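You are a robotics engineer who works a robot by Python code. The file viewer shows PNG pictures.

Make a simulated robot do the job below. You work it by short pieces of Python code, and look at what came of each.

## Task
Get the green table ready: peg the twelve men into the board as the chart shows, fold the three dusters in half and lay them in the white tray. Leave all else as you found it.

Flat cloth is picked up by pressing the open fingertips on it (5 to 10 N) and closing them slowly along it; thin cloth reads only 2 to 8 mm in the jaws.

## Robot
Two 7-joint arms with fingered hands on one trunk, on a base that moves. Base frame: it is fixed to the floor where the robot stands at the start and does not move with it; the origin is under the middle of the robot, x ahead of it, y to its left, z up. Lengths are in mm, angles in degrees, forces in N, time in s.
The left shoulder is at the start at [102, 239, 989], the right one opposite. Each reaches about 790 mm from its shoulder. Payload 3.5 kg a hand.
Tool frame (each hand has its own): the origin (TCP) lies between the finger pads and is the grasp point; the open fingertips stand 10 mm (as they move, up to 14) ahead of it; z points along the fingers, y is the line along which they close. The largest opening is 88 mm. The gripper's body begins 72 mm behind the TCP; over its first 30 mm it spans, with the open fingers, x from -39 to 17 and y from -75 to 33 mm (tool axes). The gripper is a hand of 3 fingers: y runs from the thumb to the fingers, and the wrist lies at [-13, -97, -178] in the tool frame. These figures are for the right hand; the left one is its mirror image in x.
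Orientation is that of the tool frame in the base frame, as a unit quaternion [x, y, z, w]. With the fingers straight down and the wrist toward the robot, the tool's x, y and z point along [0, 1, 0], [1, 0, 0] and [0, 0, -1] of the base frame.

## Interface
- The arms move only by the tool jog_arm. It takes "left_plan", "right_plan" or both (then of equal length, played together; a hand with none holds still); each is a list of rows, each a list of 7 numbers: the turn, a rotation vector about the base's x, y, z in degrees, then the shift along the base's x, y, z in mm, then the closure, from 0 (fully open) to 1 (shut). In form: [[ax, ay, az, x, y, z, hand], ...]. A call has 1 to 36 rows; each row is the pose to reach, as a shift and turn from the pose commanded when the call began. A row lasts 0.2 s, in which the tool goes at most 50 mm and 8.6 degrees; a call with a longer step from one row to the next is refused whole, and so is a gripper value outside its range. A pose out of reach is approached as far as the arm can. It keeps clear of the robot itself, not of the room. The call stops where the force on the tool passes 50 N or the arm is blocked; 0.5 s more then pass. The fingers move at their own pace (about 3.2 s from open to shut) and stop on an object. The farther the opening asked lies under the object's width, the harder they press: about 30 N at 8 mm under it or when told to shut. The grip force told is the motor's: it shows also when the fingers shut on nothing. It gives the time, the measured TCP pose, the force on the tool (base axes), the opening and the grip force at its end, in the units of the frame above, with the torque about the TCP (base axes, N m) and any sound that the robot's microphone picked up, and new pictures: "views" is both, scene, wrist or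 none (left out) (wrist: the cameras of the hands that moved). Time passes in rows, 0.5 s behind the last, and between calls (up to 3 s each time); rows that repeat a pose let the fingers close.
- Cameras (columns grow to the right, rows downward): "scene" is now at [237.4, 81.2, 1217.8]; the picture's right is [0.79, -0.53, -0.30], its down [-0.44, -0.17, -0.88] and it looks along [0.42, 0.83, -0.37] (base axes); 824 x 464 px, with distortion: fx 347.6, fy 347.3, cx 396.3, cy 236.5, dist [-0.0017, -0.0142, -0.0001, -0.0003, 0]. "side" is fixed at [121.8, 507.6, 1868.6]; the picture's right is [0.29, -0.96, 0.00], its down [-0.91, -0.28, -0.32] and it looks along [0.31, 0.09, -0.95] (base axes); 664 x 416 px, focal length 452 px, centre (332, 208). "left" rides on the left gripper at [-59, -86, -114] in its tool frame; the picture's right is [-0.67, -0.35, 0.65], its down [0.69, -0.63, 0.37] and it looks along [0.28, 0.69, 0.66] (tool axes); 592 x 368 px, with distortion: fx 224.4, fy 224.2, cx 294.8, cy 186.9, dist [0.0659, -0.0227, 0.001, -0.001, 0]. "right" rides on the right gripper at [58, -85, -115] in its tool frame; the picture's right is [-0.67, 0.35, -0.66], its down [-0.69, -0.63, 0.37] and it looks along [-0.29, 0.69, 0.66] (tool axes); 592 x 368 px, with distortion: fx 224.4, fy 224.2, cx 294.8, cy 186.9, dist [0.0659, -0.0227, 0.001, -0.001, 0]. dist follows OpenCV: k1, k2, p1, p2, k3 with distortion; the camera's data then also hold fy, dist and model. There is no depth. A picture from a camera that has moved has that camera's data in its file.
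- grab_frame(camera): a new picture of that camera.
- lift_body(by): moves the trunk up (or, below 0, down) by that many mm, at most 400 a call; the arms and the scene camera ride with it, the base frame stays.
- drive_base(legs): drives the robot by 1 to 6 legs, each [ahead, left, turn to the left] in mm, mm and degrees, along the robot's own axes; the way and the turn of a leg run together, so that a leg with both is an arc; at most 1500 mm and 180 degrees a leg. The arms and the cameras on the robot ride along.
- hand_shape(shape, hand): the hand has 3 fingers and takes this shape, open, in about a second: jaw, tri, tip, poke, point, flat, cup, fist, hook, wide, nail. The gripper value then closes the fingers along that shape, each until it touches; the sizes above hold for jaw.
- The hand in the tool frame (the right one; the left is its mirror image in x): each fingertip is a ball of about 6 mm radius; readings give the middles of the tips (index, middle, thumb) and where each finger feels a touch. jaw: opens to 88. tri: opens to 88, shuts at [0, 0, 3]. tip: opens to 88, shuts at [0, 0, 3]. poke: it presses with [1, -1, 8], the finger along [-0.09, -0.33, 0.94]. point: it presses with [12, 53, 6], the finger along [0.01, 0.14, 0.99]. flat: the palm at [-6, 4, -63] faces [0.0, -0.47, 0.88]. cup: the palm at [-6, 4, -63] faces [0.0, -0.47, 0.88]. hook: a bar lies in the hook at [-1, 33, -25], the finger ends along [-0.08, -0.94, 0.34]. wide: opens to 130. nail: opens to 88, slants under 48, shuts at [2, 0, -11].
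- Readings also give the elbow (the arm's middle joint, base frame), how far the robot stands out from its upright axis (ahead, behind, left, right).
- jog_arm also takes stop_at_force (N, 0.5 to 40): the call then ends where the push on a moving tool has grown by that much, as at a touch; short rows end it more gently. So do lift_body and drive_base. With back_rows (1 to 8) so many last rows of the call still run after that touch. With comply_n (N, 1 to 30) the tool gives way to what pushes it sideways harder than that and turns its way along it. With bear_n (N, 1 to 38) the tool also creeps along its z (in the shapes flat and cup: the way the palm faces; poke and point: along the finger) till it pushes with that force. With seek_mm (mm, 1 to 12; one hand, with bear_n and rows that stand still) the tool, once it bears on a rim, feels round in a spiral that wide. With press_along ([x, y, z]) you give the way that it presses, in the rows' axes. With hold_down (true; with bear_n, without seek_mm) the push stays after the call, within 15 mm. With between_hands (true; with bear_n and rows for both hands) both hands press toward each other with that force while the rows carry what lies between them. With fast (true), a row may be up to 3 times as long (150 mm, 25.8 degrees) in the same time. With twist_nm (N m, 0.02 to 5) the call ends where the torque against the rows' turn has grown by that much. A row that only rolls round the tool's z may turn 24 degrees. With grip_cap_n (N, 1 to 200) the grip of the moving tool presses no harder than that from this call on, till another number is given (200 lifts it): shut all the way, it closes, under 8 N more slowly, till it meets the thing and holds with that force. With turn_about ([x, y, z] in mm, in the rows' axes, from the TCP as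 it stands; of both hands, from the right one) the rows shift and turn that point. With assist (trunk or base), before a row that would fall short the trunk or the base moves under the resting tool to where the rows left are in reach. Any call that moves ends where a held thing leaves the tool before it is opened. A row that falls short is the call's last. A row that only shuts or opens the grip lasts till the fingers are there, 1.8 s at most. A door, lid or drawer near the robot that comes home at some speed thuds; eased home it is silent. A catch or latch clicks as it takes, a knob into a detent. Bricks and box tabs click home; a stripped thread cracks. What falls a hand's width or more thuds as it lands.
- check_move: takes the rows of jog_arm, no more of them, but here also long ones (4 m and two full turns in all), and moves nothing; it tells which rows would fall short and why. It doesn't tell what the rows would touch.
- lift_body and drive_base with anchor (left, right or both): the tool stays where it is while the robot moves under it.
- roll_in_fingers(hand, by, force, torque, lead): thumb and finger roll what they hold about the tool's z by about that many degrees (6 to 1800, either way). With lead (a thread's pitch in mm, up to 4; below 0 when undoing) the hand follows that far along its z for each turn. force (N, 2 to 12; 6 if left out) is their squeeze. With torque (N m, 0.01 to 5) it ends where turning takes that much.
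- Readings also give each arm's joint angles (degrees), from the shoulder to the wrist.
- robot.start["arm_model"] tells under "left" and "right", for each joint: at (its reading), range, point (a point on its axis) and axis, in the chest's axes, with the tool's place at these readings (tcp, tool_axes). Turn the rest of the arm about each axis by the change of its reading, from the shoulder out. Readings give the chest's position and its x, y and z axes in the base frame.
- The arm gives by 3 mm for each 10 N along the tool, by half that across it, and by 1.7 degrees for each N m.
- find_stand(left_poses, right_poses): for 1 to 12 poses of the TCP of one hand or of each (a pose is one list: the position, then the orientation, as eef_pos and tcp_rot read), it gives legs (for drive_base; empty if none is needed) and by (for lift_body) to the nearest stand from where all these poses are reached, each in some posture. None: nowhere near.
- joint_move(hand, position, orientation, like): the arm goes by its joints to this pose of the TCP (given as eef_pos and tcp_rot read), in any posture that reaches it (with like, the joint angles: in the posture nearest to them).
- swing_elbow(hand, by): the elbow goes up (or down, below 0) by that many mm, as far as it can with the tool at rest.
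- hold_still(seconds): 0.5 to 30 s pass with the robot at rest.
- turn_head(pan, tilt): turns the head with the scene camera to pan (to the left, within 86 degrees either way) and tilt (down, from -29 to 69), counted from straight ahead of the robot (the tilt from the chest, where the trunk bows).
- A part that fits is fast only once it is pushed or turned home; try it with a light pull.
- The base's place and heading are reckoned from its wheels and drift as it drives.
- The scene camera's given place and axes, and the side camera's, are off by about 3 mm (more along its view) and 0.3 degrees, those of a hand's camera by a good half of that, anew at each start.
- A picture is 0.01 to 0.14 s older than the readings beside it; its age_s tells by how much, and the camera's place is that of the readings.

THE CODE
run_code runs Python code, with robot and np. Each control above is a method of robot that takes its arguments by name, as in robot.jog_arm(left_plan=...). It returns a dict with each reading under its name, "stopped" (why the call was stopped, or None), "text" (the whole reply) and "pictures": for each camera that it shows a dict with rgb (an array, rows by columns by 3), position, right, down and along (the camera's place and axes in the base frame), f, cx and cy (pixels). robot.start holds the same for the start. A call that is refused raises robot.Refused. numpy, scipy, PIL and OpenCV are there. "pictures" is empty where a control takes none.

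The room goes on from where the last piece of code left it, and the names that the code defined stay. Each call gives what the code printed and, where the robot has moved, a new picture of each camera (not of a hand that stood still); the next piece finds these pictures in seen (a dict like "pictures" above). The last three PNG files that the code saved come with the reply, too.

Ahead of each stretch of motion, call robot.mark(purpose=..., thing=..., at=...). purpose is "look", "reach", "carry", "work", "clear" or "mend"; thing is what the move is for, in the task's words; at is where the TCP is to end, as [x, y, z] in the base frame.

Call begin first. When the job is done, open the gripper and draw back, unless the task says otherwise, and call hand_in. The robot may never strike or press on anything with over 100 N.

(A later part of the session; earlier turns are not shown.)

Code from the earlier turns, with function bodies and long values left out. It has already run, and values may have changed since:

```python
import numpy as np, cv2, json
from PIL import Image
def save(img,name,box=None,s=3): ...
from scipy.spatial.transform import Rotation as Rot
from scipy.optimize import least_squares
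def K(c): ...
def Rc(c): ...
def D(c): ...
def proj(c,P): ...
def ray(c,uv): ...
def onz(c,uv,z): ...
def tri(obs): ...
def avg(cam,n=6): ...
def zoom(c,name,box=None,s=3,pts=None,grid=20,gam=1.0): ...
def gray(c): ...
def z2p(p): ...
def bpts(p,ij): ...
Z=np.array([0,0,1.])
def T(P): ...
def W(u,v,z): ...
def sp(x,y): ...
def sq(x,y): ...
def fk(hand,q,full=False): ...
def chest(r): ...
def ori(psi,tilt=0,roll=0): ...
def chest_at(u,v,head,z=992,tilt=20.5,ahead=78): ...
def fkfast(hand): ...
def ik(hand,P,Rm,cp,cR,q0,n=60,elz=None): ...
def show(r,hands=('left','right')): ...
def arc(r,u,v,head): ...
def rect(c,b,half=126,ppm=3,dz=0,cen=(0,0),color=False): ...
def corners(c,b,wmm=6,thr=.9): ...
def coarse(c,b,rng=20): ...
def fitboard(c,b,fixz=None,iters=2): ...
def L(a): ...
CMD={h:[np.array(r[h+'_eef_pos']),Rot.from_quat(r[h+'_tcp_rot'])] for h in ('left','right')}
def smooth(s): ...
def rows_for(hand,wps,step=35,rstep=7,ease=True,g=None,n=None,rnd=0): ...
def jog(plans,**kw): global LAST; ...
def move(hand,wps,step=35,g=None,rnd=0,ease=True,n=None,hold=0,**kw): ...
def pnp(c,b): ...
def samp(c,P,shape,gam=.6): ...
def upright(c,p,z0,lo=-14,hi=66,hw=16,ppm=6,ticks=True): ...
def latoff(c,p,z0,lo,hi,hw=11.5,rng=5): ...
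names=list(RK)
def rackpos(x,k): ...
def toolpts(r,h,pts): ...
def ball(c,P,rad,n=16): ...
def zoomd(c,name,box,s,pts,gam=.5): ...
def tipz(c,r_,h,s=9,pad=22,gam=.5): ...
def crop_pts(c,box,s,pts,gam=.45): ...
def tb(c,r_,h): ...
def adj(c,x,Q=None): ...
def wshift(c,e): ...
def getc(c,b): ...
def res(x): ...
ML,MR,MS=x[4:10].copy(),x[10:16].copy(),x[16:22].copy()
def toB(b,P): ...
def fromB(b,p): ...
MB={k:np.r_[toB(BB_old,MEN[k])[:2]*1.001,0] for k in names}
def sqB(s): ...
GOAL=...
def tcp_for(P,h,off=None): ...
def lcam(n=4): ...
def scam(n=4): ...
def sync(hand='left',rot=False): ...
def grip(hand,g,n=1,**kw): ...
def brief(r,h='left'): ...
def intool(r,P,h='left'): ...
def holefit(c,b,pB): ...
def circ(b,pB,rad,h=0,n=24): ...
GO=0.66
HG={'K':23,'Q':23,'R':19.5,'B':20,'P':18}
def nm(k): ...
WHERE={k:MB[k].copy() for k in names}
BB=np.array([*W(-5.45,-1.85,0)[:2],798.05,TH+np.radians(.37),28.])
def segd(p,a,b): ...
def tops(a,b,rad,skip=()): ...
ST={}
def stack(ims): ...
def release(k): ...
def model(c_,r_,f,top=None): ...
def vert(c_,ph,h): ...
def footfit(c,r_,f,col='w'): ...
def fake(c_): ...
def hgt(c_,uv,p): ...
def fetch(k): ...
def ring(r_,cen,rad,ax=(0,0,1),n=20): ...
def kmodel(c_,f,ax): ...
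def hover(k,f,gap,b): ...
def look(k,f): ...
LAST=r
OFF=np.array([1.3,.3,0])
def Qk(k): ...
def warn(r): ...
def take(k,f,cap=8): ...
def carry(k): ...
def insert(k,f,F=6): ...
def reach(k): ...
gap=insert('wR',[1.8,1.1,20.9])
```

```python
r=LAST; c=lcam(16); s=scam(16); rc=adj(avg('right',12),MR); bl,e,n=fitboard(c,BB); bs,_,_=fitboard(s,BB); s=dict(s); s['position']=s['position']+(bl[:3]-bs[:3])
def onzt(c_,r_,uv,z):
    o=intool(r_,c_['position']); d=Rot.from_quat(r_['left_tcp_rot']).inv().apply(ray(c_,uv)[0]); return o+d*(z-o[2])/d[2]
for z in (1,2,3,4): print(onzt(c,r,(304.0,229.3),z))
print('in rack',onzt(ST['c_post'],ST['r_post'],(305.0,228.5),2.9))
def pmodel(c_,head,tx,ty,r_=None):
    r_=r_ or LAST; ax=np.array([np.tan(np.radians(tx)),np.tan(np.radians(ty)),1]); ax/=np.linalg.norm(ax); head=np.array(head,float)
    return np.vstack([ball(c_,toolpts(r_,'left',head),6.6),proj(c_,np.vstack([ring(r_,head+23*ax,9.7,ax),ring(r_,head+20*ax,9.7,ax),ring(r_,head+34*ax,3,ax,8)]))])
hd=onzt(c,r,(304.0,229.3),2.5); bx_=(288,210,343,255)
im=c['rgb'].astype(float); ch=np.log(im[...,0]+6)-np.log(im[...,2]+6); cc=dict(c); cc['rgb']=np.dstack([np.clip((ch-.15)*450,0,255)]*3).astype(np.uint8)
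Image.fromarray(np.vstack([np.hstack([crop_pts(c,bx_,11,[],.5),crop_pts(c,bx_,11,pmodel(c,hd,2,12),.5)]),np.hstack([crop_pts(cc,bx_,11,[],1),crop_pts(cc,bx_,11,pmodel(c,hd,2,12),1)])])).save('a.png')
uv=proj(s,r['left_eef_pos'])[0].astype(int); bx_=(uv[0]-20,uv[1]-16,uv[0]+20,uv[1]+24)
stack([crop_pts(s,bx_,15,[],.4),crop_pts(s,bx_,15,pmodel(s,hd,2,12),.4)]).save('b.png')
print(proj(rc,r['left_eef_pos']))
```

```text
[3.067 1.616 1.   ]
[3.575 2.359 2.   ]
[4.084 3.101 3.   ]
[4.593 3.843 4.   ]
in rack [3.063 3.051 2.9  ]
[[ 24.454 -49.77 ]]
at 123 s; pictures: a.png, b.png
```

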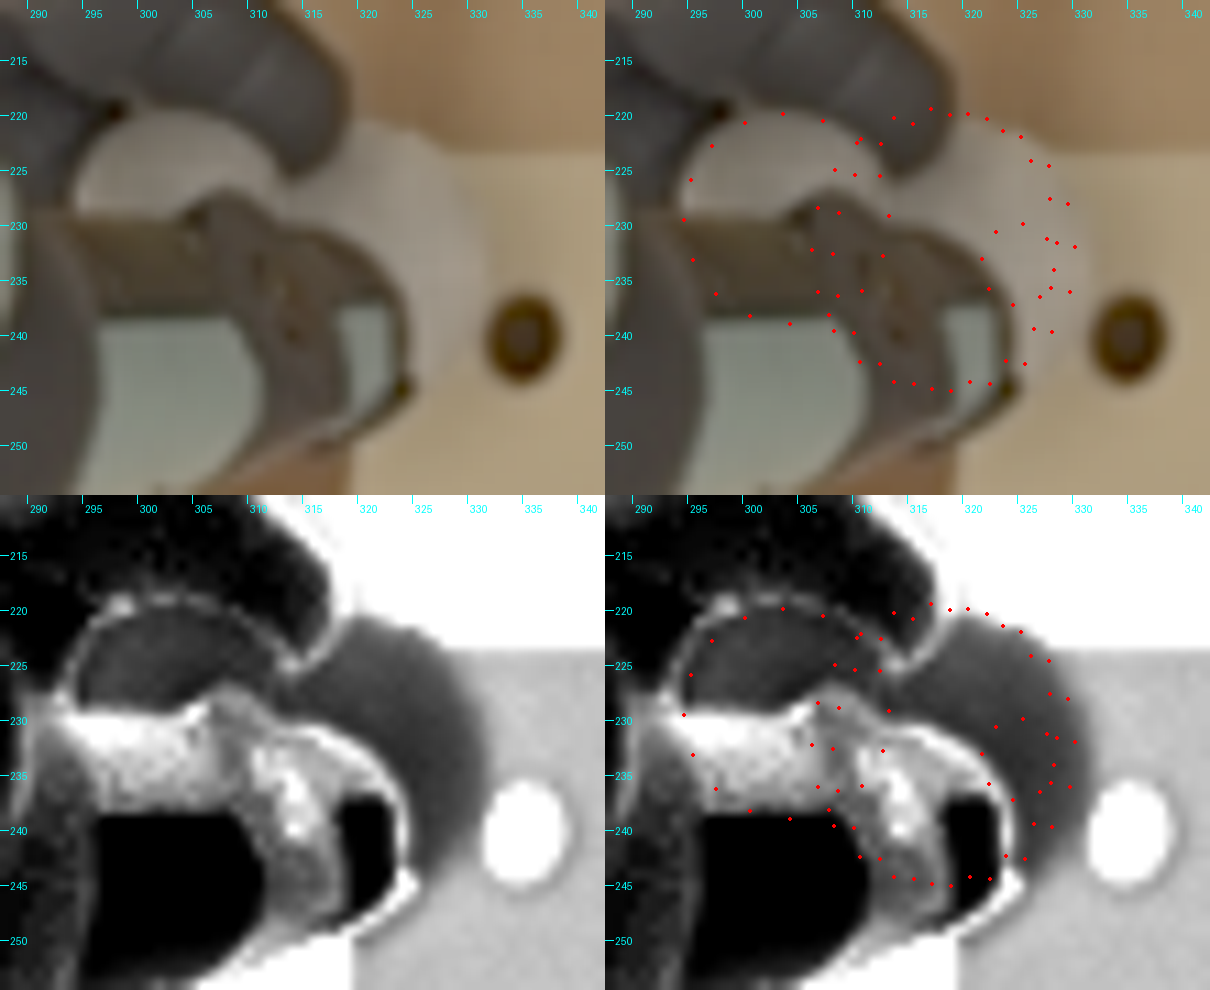

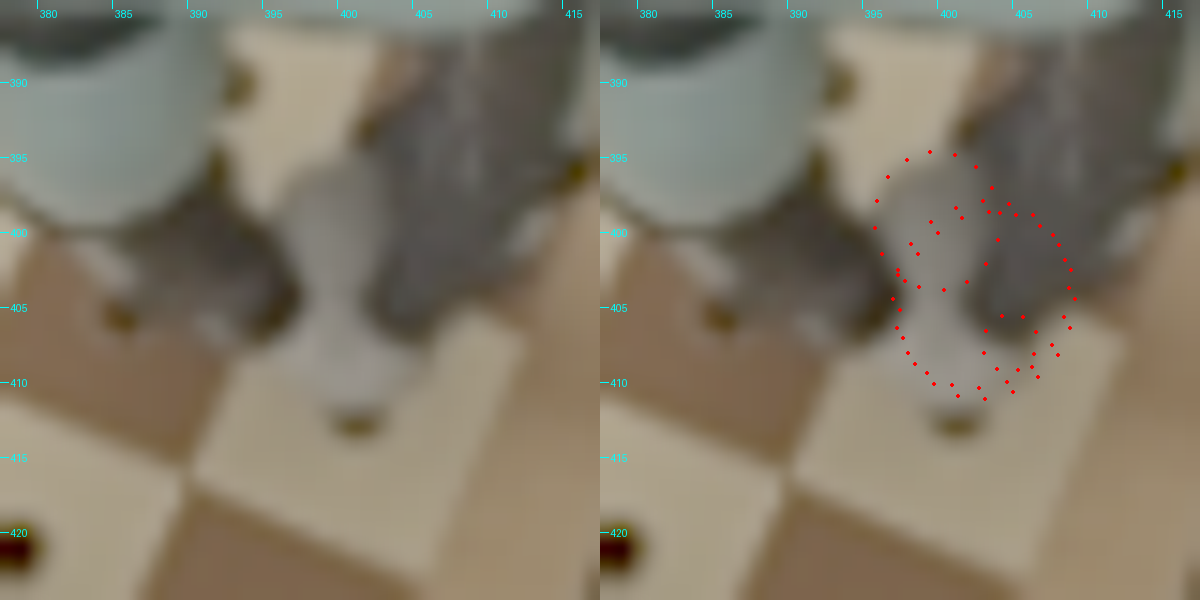

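```python
def hull_dist(uvm,pts):
    h=cv2.convexHull(uvm.astype(np.float32)); return np.array([cv2.pointPolygonTest(h,(float(p[0]),float(p[1])),True) for p in pts])
def base_sil(c_,r_,f,ax): return proj(c_,np.vstack([ring(r_,f,9.6,ax,60),ring(r_,f-3*ax,9.6,ax,60)]))
def axis(tx,ty):
    ax=np.array([np.tan(np.radians(tx)),np.tan(np.radians(ty)),1]); return ax/np.linalg.norm(ax)
obs=[(c,'base',[(320,220.4),(324,221.4),(328,224.5),(330.8,229),(331.7,234),(331,238.5),(329,242.5),(326.5,245.5)],.3),
     (c,'head',[(294.3,228),(295.7,224),(298.5,221.2),(303,219.4),(308,220.5),(311,222.8)],.3),
     (s,'base',[(405.7,407.5),(404.6,409.5),(402.5,411),(400.3,411.6),(397.5,410.8),(395.2,408.7)],.4),
     (s,'head',[(395.8,399),(396.8,396.7),(398.5,395.5),(400.3,395)],.4)]
def resid(x):
    ax=axis(x[3],x[4]); o=[]
    for c_,w,pts,sg in obs:
        m=base_sil(c_,r,x[:3]+23*ax,ax) if w=='base' else ball(c_,toolpts(r,'left',x[:3]),6.6,60)
        o.append(hull_dist(m,pts)/sg)
    return np.concatenate(o)
rr=least_squares(resid,[3,1.5,1,0,4],diff_step=None,x_scale=[1,1,1,3,3],jac=lambda x:np.array([(resid(x+d)-resid(x-d))/.2 for d in .1*np.eye(5)]).T); x=rr.x; ax=axis(*x[3:]); print(x,'foot',x[:3]+23*ax,'tip',x[:3]+34*ax,rr.fun.round(1))
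print('hole',intool(r,fromB(bl,sqB('h3'))))
stack([crop_pts(c,(288,210,343,255),11,pmodel(c,x[:3],*x[3:]),.5)[:495],crop_pts(s,bx_,15,pmodel(s,x[:3],*x[3:]),.4)[50:545]]).save('a.png')
```

```text
[ 2.129  0.527 -0.834  1.984  7.053] foot [ 2.919  3.349 21.978] tip [ 3.297  4.699 32.888] [-1.7 -1.8  0.4  0.6  0.4  0.1 -0.1 -1.4 -0.2  0.1  0.7  0.2  0.6  0.4  2.1  1.7  1.4  0.6  0.  -1.3  2.9  2.4  1.3 -0.6]
hole [ 2.81   2.792 42.336]
at 123 s; pictures: a.png
```

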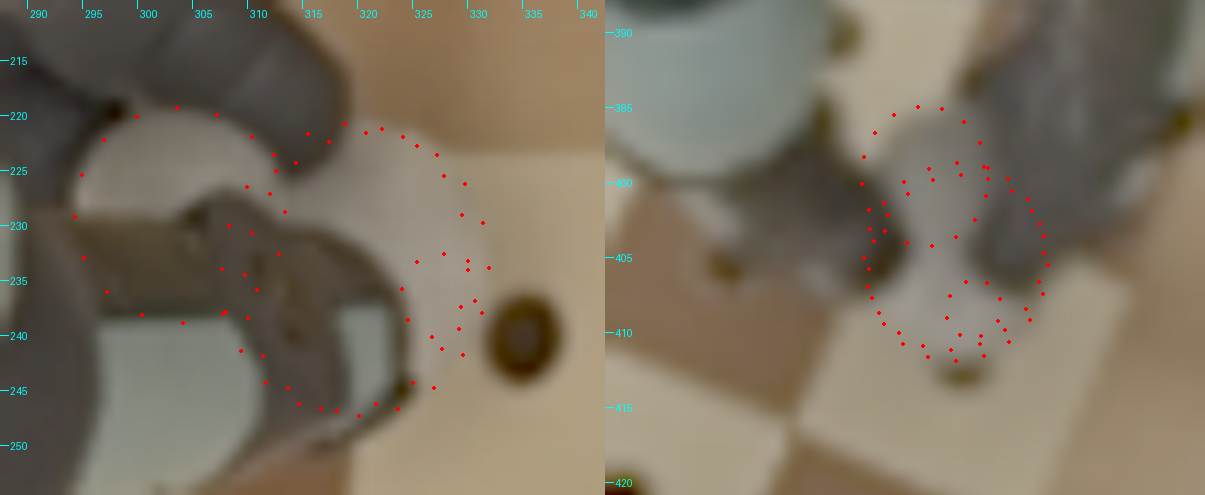

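```python
def align(k,f,ax,gap,b):
    sync(); Rr=Rot.align_vectors([[0,0,1]],[ax])[0]; Qn=Qk(k)*Rr
    t=fromB(b,sqB(GOAL[k]))+gap*Z-Qn.apply(f)
    r=move('left',[(t,Qn)],step=6,g=1.); brief(r); warn(r)
    c=lcam(10); s=scam(10); b,e,n=fitboard(c,BB); bs,_,_=fitboard(s,BB); s=dict(s); s['position']=s['position']+(b[:3]-bs[:3]); ST.update(c_hov=c,b_hov=b,s_hov=s)
    print('foot over hole (board axes)',(toB(b,toolpts(r,'left',f))-sqB(GOAL[k])).round(1))
    uv=proj(s,r['left_eef_pos'])[0].astype(int); bx_=(uv[0]-20,uv[1]-16,uv[0]+20,uv[1]+24); gm=.5 if k[0]=='w' else .35
    md=lambda c_: proj(c_,np.vstack([ring(r,f,9.6,ax),ring(r,f+11*ax,3,ax,8)]))
    Image.fromarray(np.vstack([np.hstack([crop_pts(c,(290,210,345,260),11,p_,gm) [:550,:600] for p_ in ([],md(c))]),np.hstack([crop_pts(s,bx_,15,p_,gm) for p_ in ([],md(s))])])).save('a.png')
axp=axis(1.5,6); fP=np.array([2.9,3.1,22.0]); align('wP2',fP,axp,13.8,bl)
```

```text
t 124.2 stop: None | T [ 94.1 -45.3 833.9] F [-0.5, -0.1, 0.7]  w 1.7 g 7.7 tips [[-4.4, 6.4, 3.4], [8.9, 8.1, 3.8], [1.0, -8.9, 3.4]] touch [[-1.8, 4.2, 2.2], [6.4, 5.6, 2.1], [1.4, -5.2, 2.3]]
   elbow [-218. -240. 1018.] q [ 29.  61. -40. 129.  75. -75.  34.]
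foot over hole (board axes) [ 0.   0.7 14.3]
at 124 s; pictures: scene, left, side, a.png
```

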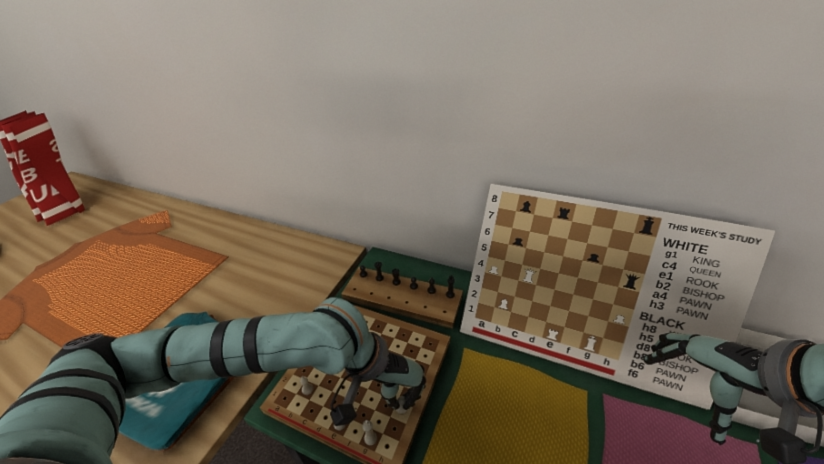

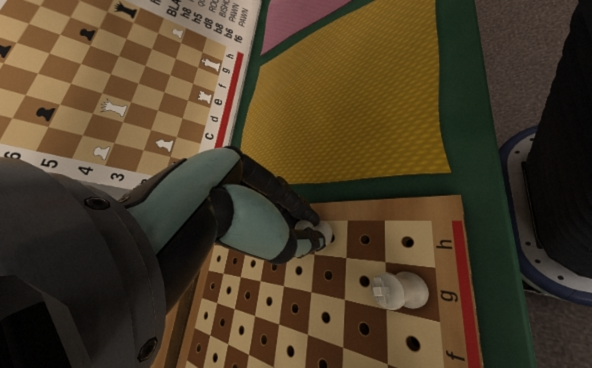

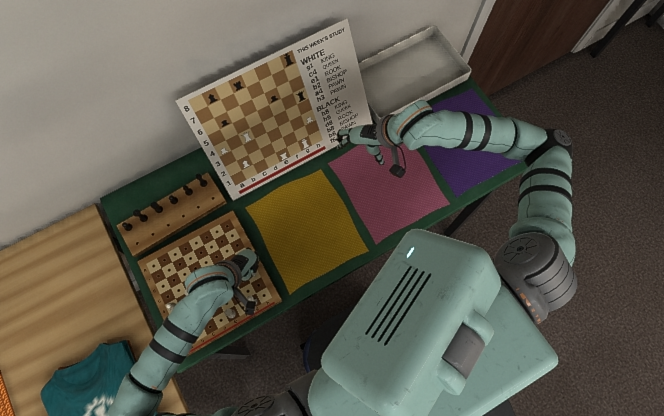

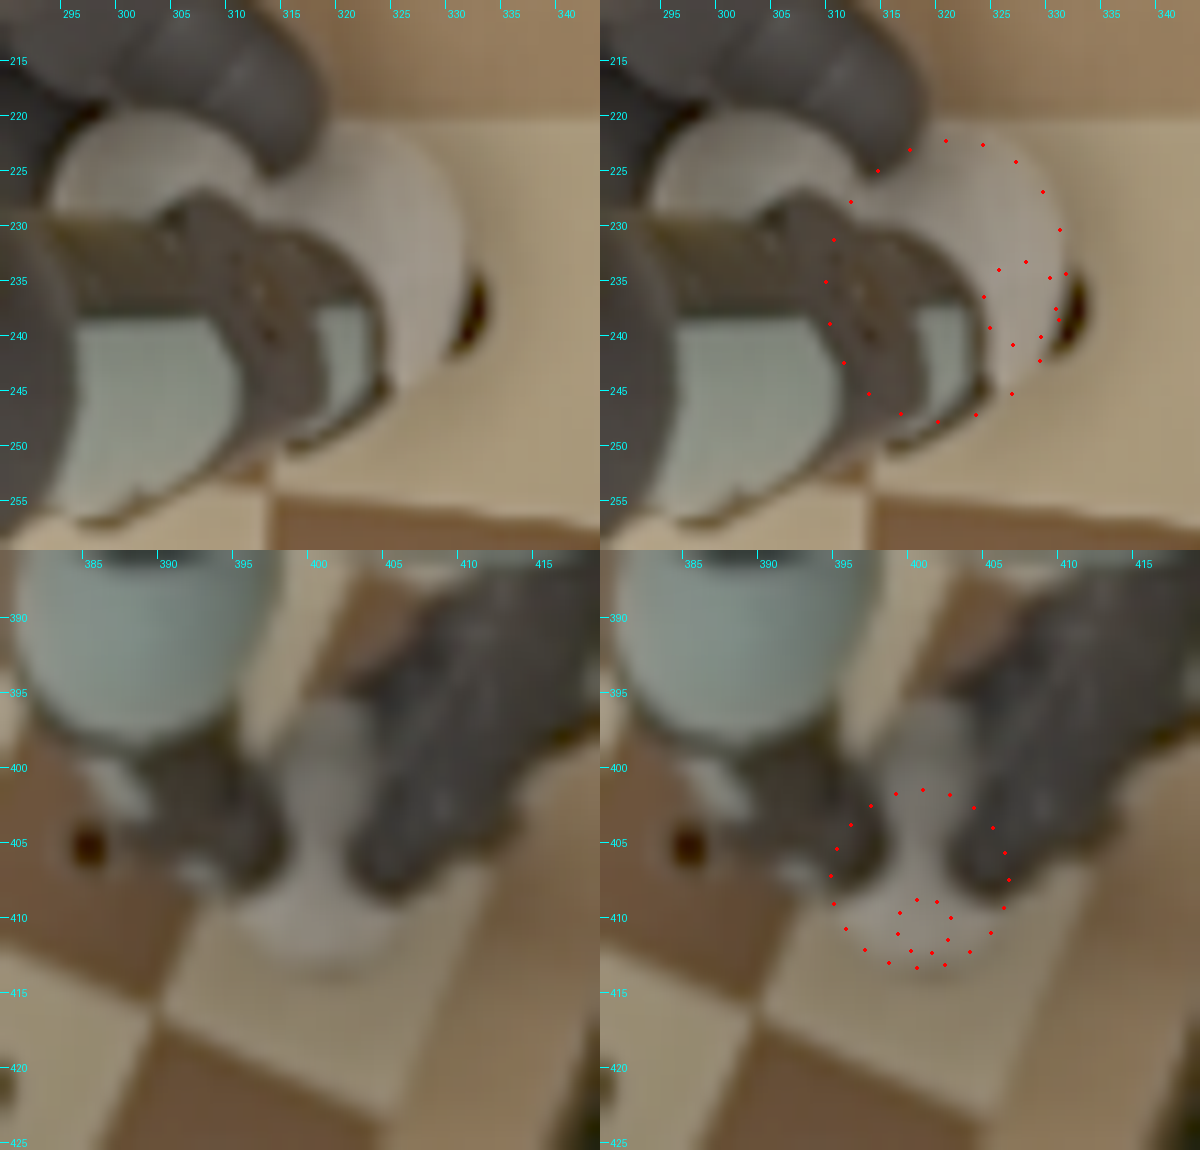

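```python
gap=insert('wP2',fP+[0,.2,0]); print(gap)
if gap<1.5:
    release('wP2'); reach('bK')
```

```text
t 126.7 stop: stopped in row 9 (left hand): the force on the tool changed by as much as was asked; the commanded pose now lies on the row's line, as far along as the tool got | T [ 94.  -46.2 819.8] F [2.2, -0.1, 3.0]  w 2.7 g 7.4 tips [[-5.0, 4.0, 2.8], [9.6, 6.8, 3.5], [0.0, -9.3, 2.5]] touch [[-1.5, 3.0, 1.9], [5.7, 4.4, 7.2], [1.0, -5.4, -0.3]]
  hole in tool [ 3.   3.2 22.1] foot [ 2.9  3.3 22. ] board [ -5.2  -2.6 797.4] 14
0.05872964400593261
t 131.8 stop: None | T [ 90.1 228.3 833.8] F [2.6, -0.6, 1.4]  w 29.2 g 0.2 tips [[-5.0, 20.5, 3.8], [9.3, 22.0, 3.5], [0.7, -20.5, 2.5]] touch None
   elbow [ -94. -112. 1019.] q [ 56.  37. -42.  72.  64. -67.  38.]
  man in tool by BB [ 1.3  0.4 35.7] rim [ 1.4  0.5 35.7] [('wP2', array([ 0.5, -1. ])), ('wR', array([ 0.4, -0.7]))]
at 132 s; pictures: scene, left, side, in.png, pre.png
```

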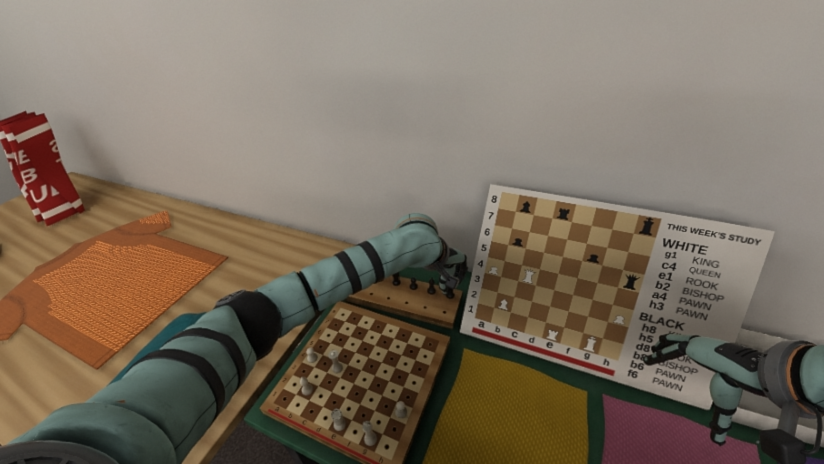

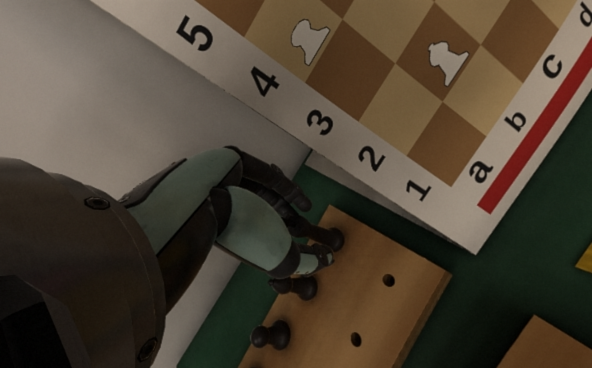

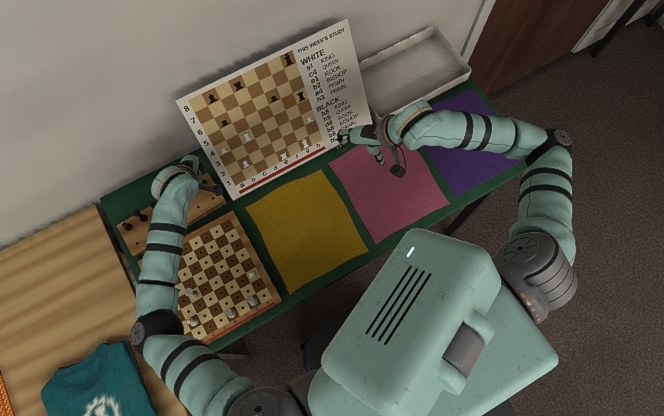

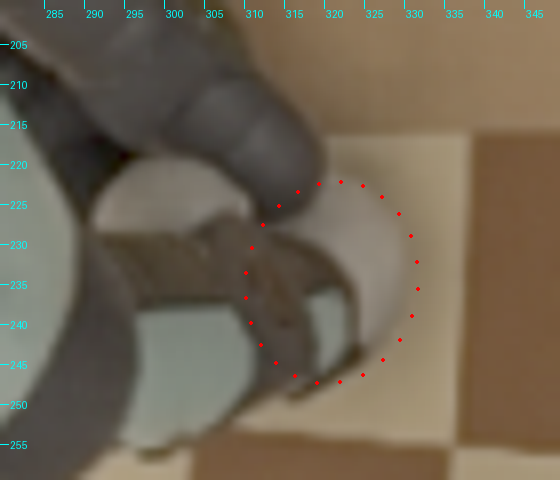

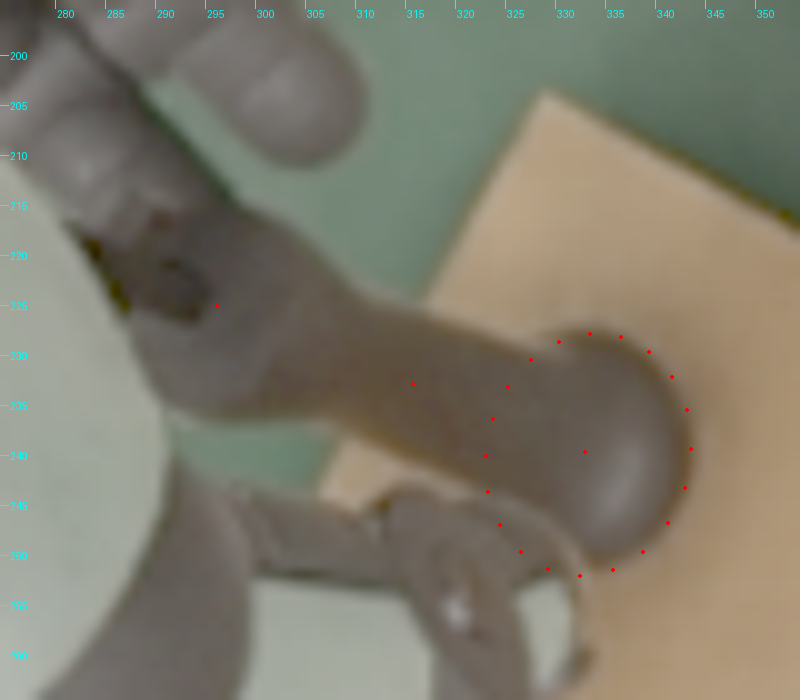

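```python
OFF=np.array([1.0,.3,0])
if take('bK',ST['fr']): carry('bK')
```

```text
t 135.0 stop: None | T [ 89.5 228.4 822. ] F [2.1, -0.5, 1.4] [2.19, -0.42, 1.32] w 4.1 g 5.7 tips [[-5.4, 8.9, 3.1], [8.8, 5.4, 2.8], [-0.1, -9.4, 1.8]] touch [[-2.8, 5.8, 3.4], [4.9, 3.3, 2.8], [-0.4, -3.6, 3.5]]
  foot by pre-grip place [ 0.9  0.5 23.9] rim [ 1.5  2.2 23.9]
t 137.4 stop: None | T [ 92.9  94.8 837.5] F [0.6, -0.5, 1.1]  w 6.8 g 5.4 tips [[-5.6, 10.1, 3.0], [8.4, 6.1, 2.7], [-1.0, -9.4, 1.4]] touch [[-3.3, 5.7, 3.5], [4.6, 3.1, 2.9], [-0.7, -3.3, 2.1]]
   elbow [-166. -184.  997.] q [ 40.  49. -41. 110.  58. -80.  62.]
  hole in tool [ 1.9  0.9 39.6] foot [ 1.5  2.2 23.9] rim now [ 1.1  3.2 23.9] board [ -5.9  -2.6 797.9] 6
at 137 s; pictures: scene, left, side, a.png
```

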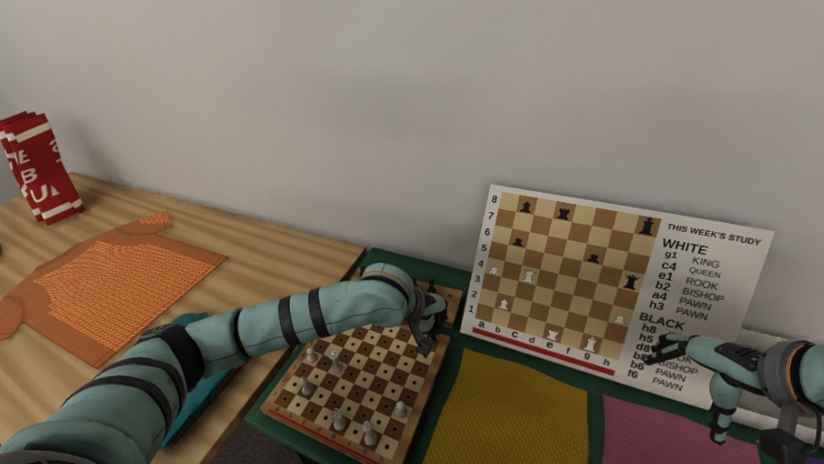

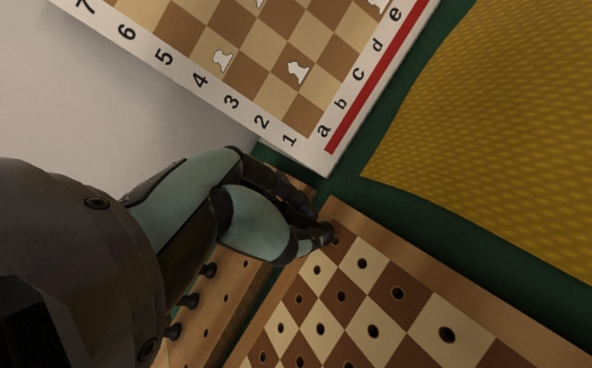

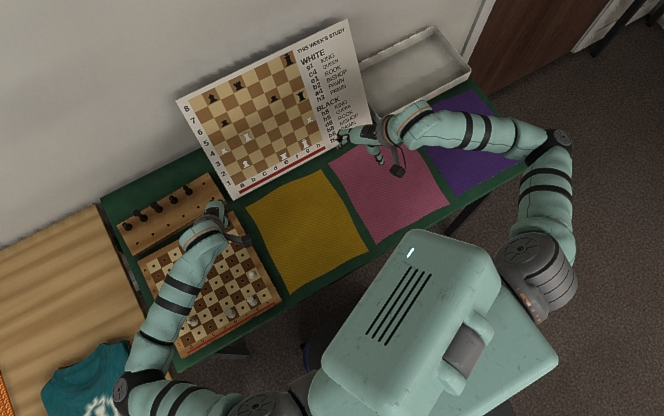

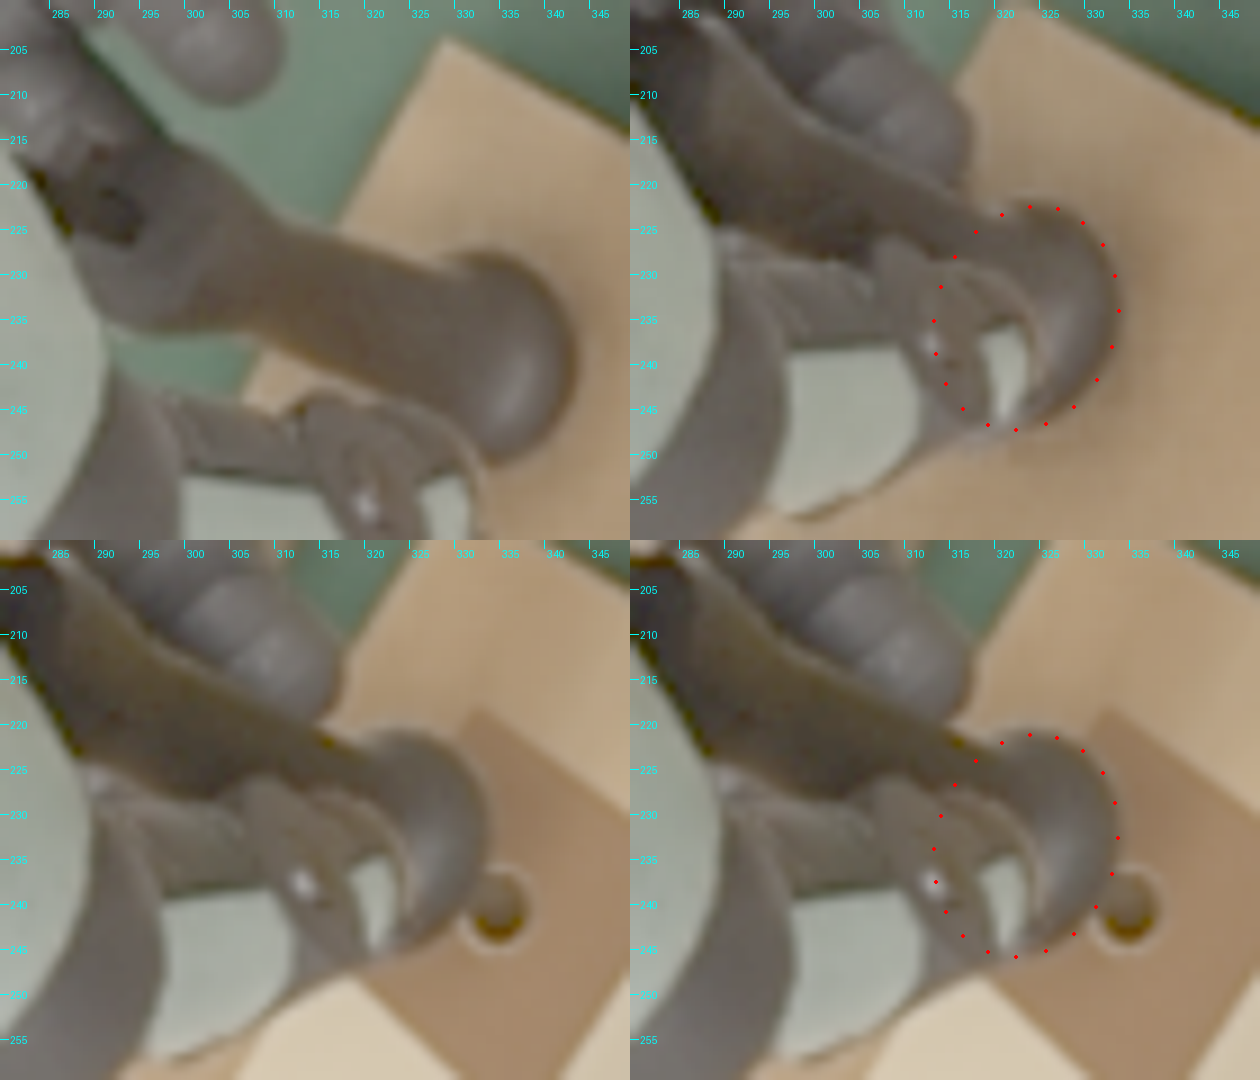

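```python
def tcen(r):
    t=r.get('left_touch')
    if t is None or any(x is None for x in t): return None
    t=np.array(t)[:,:2]; A=2*(t[1:]-t[0]); return np.linalg.solve(A,(t[1:]**2).sum(1)-(t[0]**2).sum())
def estimate():
    cam=intool(LAST,ST['c_hov']['position']); f0=ST['foot']; s=(f0-cam)/(f0-cam)[2]; h=s[:2]
    dz=np.clip((ST['fp'][:2]-f0[:2])@h/(h@h),0,4); f=ST['fh']-dz*s
    tc=tcen(LAST); print('  rode up',round(dz,1),'foot',f.round(1),'touch centre',None if tc is None else tc.round(1))
    if tc is not None:
        e=np.clip((f[:2]-tc)@h/(h@h),-2,2)*.4; f=f-e*s
    print('  foot used',f.round(1)); return f
f=estimate(); gap=insert('bK',f); print(gap)
if gap<1.5:
    release('bK'); reach('bB')
```

```text
rode up 2.3 foot [ 0.1  1.8 21.6] touch centre [-0.2  1.7]
  foot used [ 0.1  1.7 21.5]
t 140.1 stop: stopped in row 9 (left hand): the force on the tool changed by as much as was asked; the commanded pose now lies on the row's line, as far along as the tool got | T [ 91.3  93.8 819.2] F [0.1, -0.3, 5.1]  w 5.4 g 7.8 tips [[-5.6, 9.5, 2.5], [9.6, 4.9, 2.2], [0.0, -7.9, 2.2]] touch [[-3.8, 6.0, 2.6], [4.7, 3.5, 3.3], [0.1, -4.7, 1.7]]
  hole in tool [ 0.7  2.1 21.3] foot [ 0.1  1.7 21.5] board [ -5.9  -2.7 797.9] 6
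-0.15333678710208076
t 144.2 stop: None | T [ 47.8 226.1 830.9] F [-0.4, 0.9, 0.2]  w 30.9 g 0.0 tips [[-5.2, 21.1, 2.2], [9.9, 20.6, 2.9], [0.0, -22.3, 2.1]] touch None
   elbow [-113. -120. 1023.] q [ 55.  40. -37.  66.  83. -64.   4.]
  man in tool by BB [ 0.7 -0.2 32.9] rim [ 0.3  0.  32.9] [('wK', array([ 0.7, -1. ])), ('wP2', array([ 0.7, -0.8])), ('wR', array([ 0.6, -0.5])), ('bK', array([ 0.4, -0.6]))]
at 144 s; pictures: scene, left, side, in.png, pre.png
```

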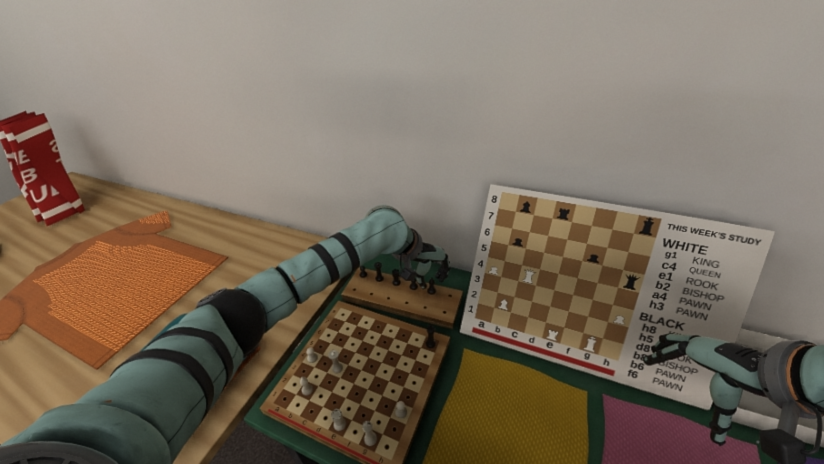

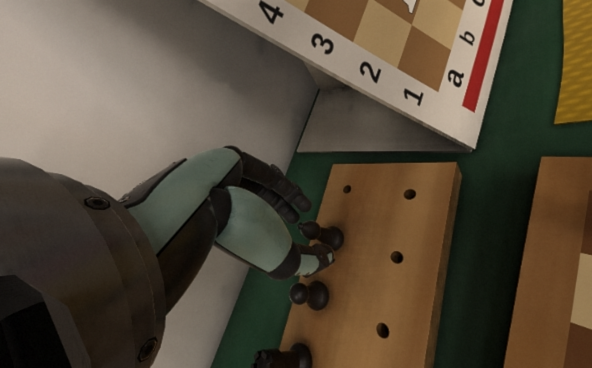

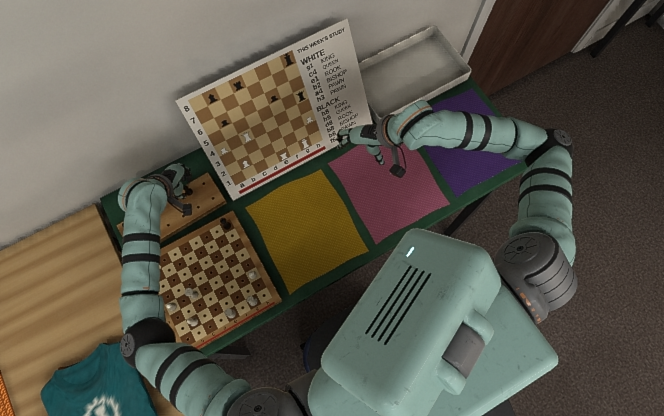

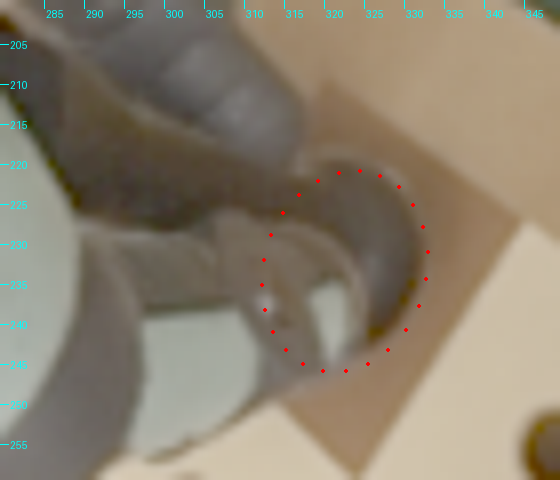

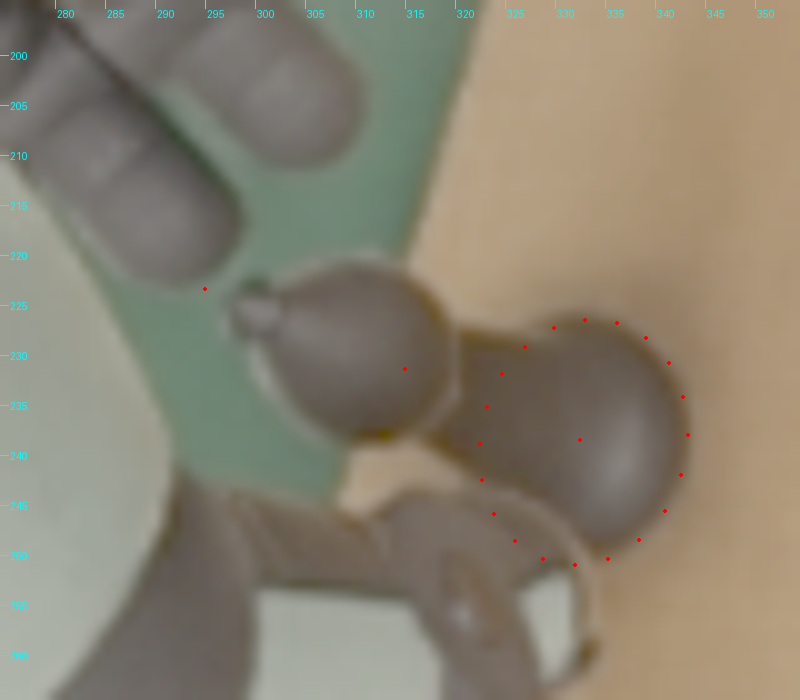

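```python
OFF=np.array([1.2,.3,0])
if take('bB',ST['fr']): carry('bB'); f=estimate()
```

```text
t 147.3 stop: None | T [ 48.  225.7 819. ] F [0.8, -1.1, 2.4] [0.74, -0.82, 2.08] w 3.7 g 5.8 tips [[-5.1, 6.0, 4.2], [9.4, 5.4, 3.5], [-0.2, -11.4, 2.3]] touch [[-2.8, 2.8, 4.2], [4.7, 2.0, 2.9], [0.5, -6.3, 3.1]]
  foot by pre-grip place [ 0.8  0.2 21. ] rim [ 2.1  0.6 21. ]
t 151.1 stop: None | T [-74.3  93.6 834.6] F [0.6, 0.2, 1.1]  w 3.1 g 5.6 tips [[-5.2, 5.3, 4.0], [9.5, 4.9, 2.1], [-1.5, -9.5, 2.2]] touch [[-3.4, 2.9, 4.3], [7.0, 2.5, 3.9], [0.0, -5.5, 2.9]]
   elbow [-234. -251. 1042.] q [ 27.  66. -26.  96.  91. -59.   2.]
  hole in tool [ 2.3  0.2 36.5] foot [ 2.1  0.6 21. ] rim now [ 2.3  0.7 21. ] board [ -5.3  -2.3 798.1] 27
  rode up 1.4 foot [ 1.7 -0.2 19.5] touch centre [1.7 0.1]
  foot used [ 1.7 -0.1 19.7]
at 151 s; pictures: scene, left, side, a.png
```

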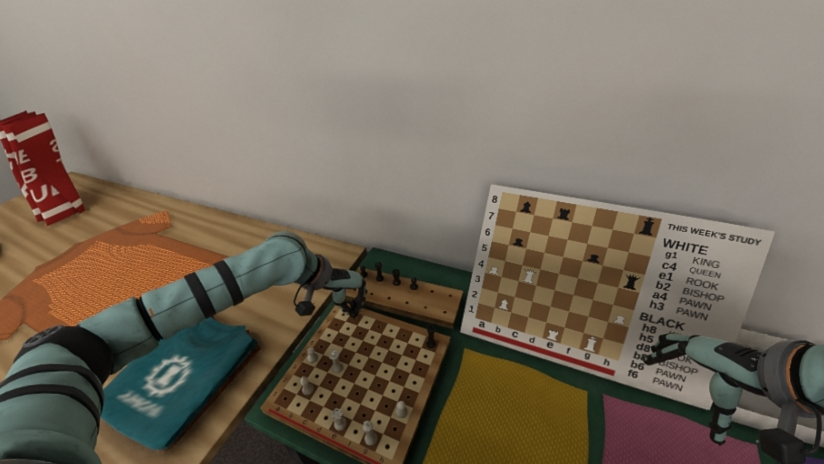

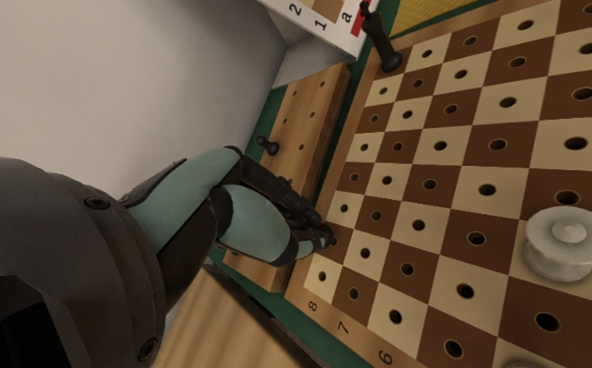

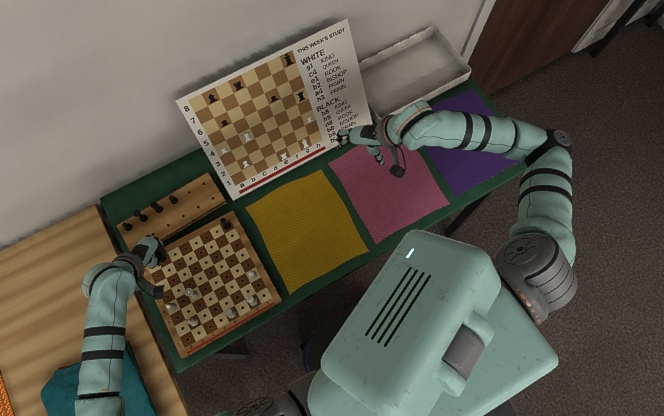

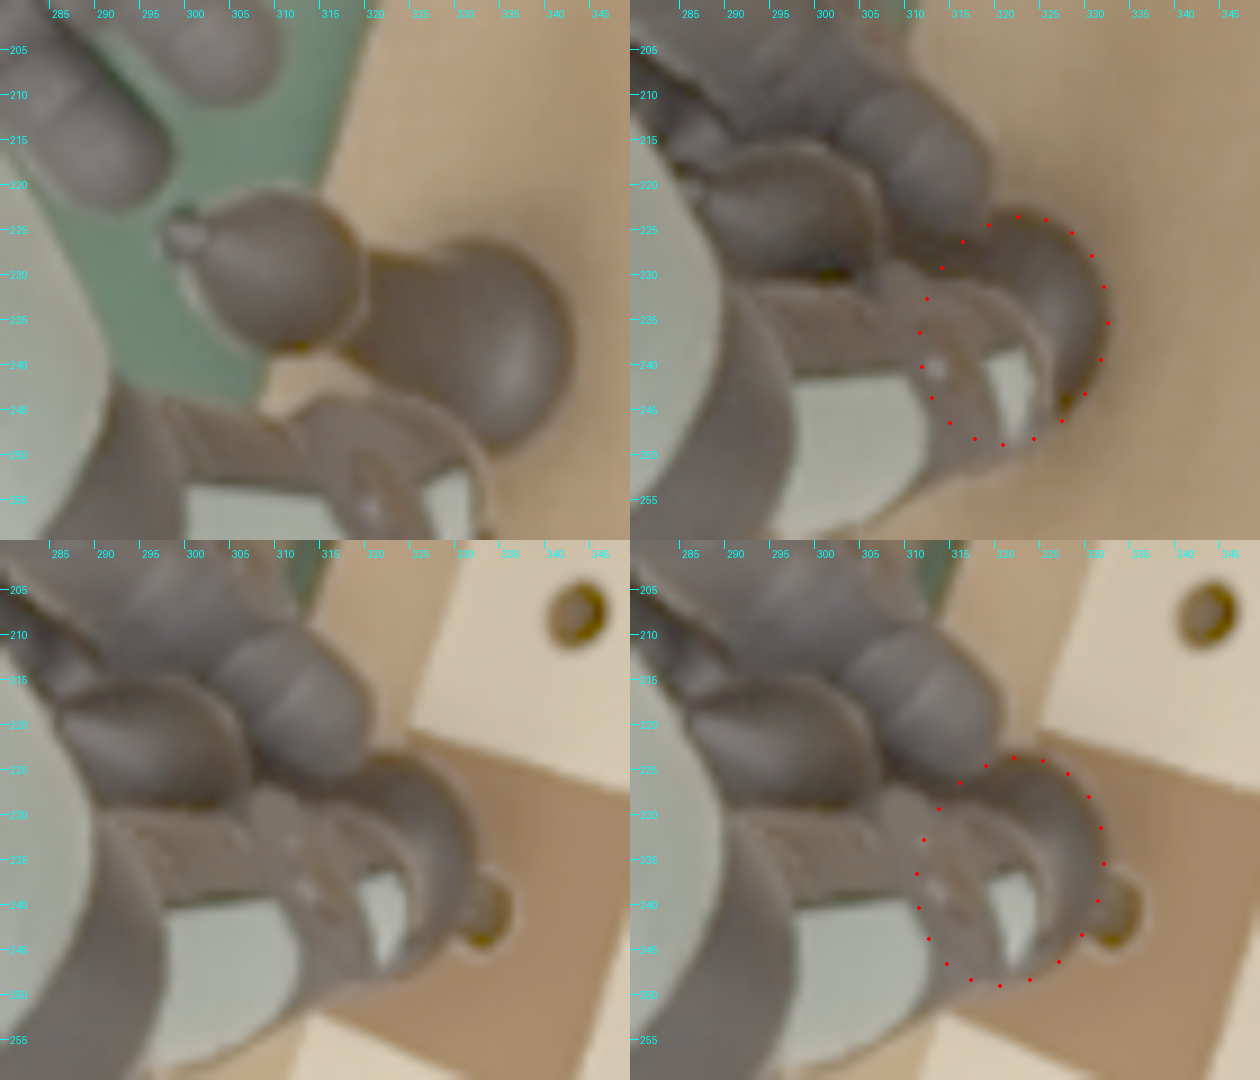

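```python
gap=insert('bB',f); print(gap)
if gap<1.5:
    release('bB'); reach('bR')
```

```text
t 153.7 stop: stopped in row 9 (left hand): the force on the tool changed by as much as was asked; the commanded pose now lies on the row's line, as far along as the tool got | T [-75.   94.3 818.5] F [-0.3, 0.0, 6.1]  w 2.4 g 8.3 tips [[-5.2, 5.3, 4.0], [9.5, 4.9, 2.1], [-1.5, -9.5, 2.2]] touch [[-2.5, 2.2, 3.3], [4.0, 1.8, 7.7], [-0.6, -5.8, 2.9]]
  hole in tool [ 1.4  0.1 20.5] foot [ 1.7 -0.1 19.7] board [ -5.3  -2.1 798. ] 26
0.8376278201099225
t 157.7 stop: None | T [-35.6 219.7 830.2] F [0.1, 0.1, 2.3]  w 29.6 g 0.0 tips [[-4.6, 21.1, 4.4], [9.7, 21.7, 2.8], [-0.4, -22.4, 2.8]] touch None
   elbow [-145. -139. 1030.] q [ 51.  47. -33.  62.  93. -65.  -9.]
  man in tool by BB [ 1.8  0.5 32.1] rim [ 1.5  0.7 32.1] [('wB', array([ 0.8, -1.2])), ('wP1', array([ 0.7, -1. ])), ('wK', array([ 0.7, -0.7]))]
at 158 s; pictures: scene, left, side, in.png, pre.png
```

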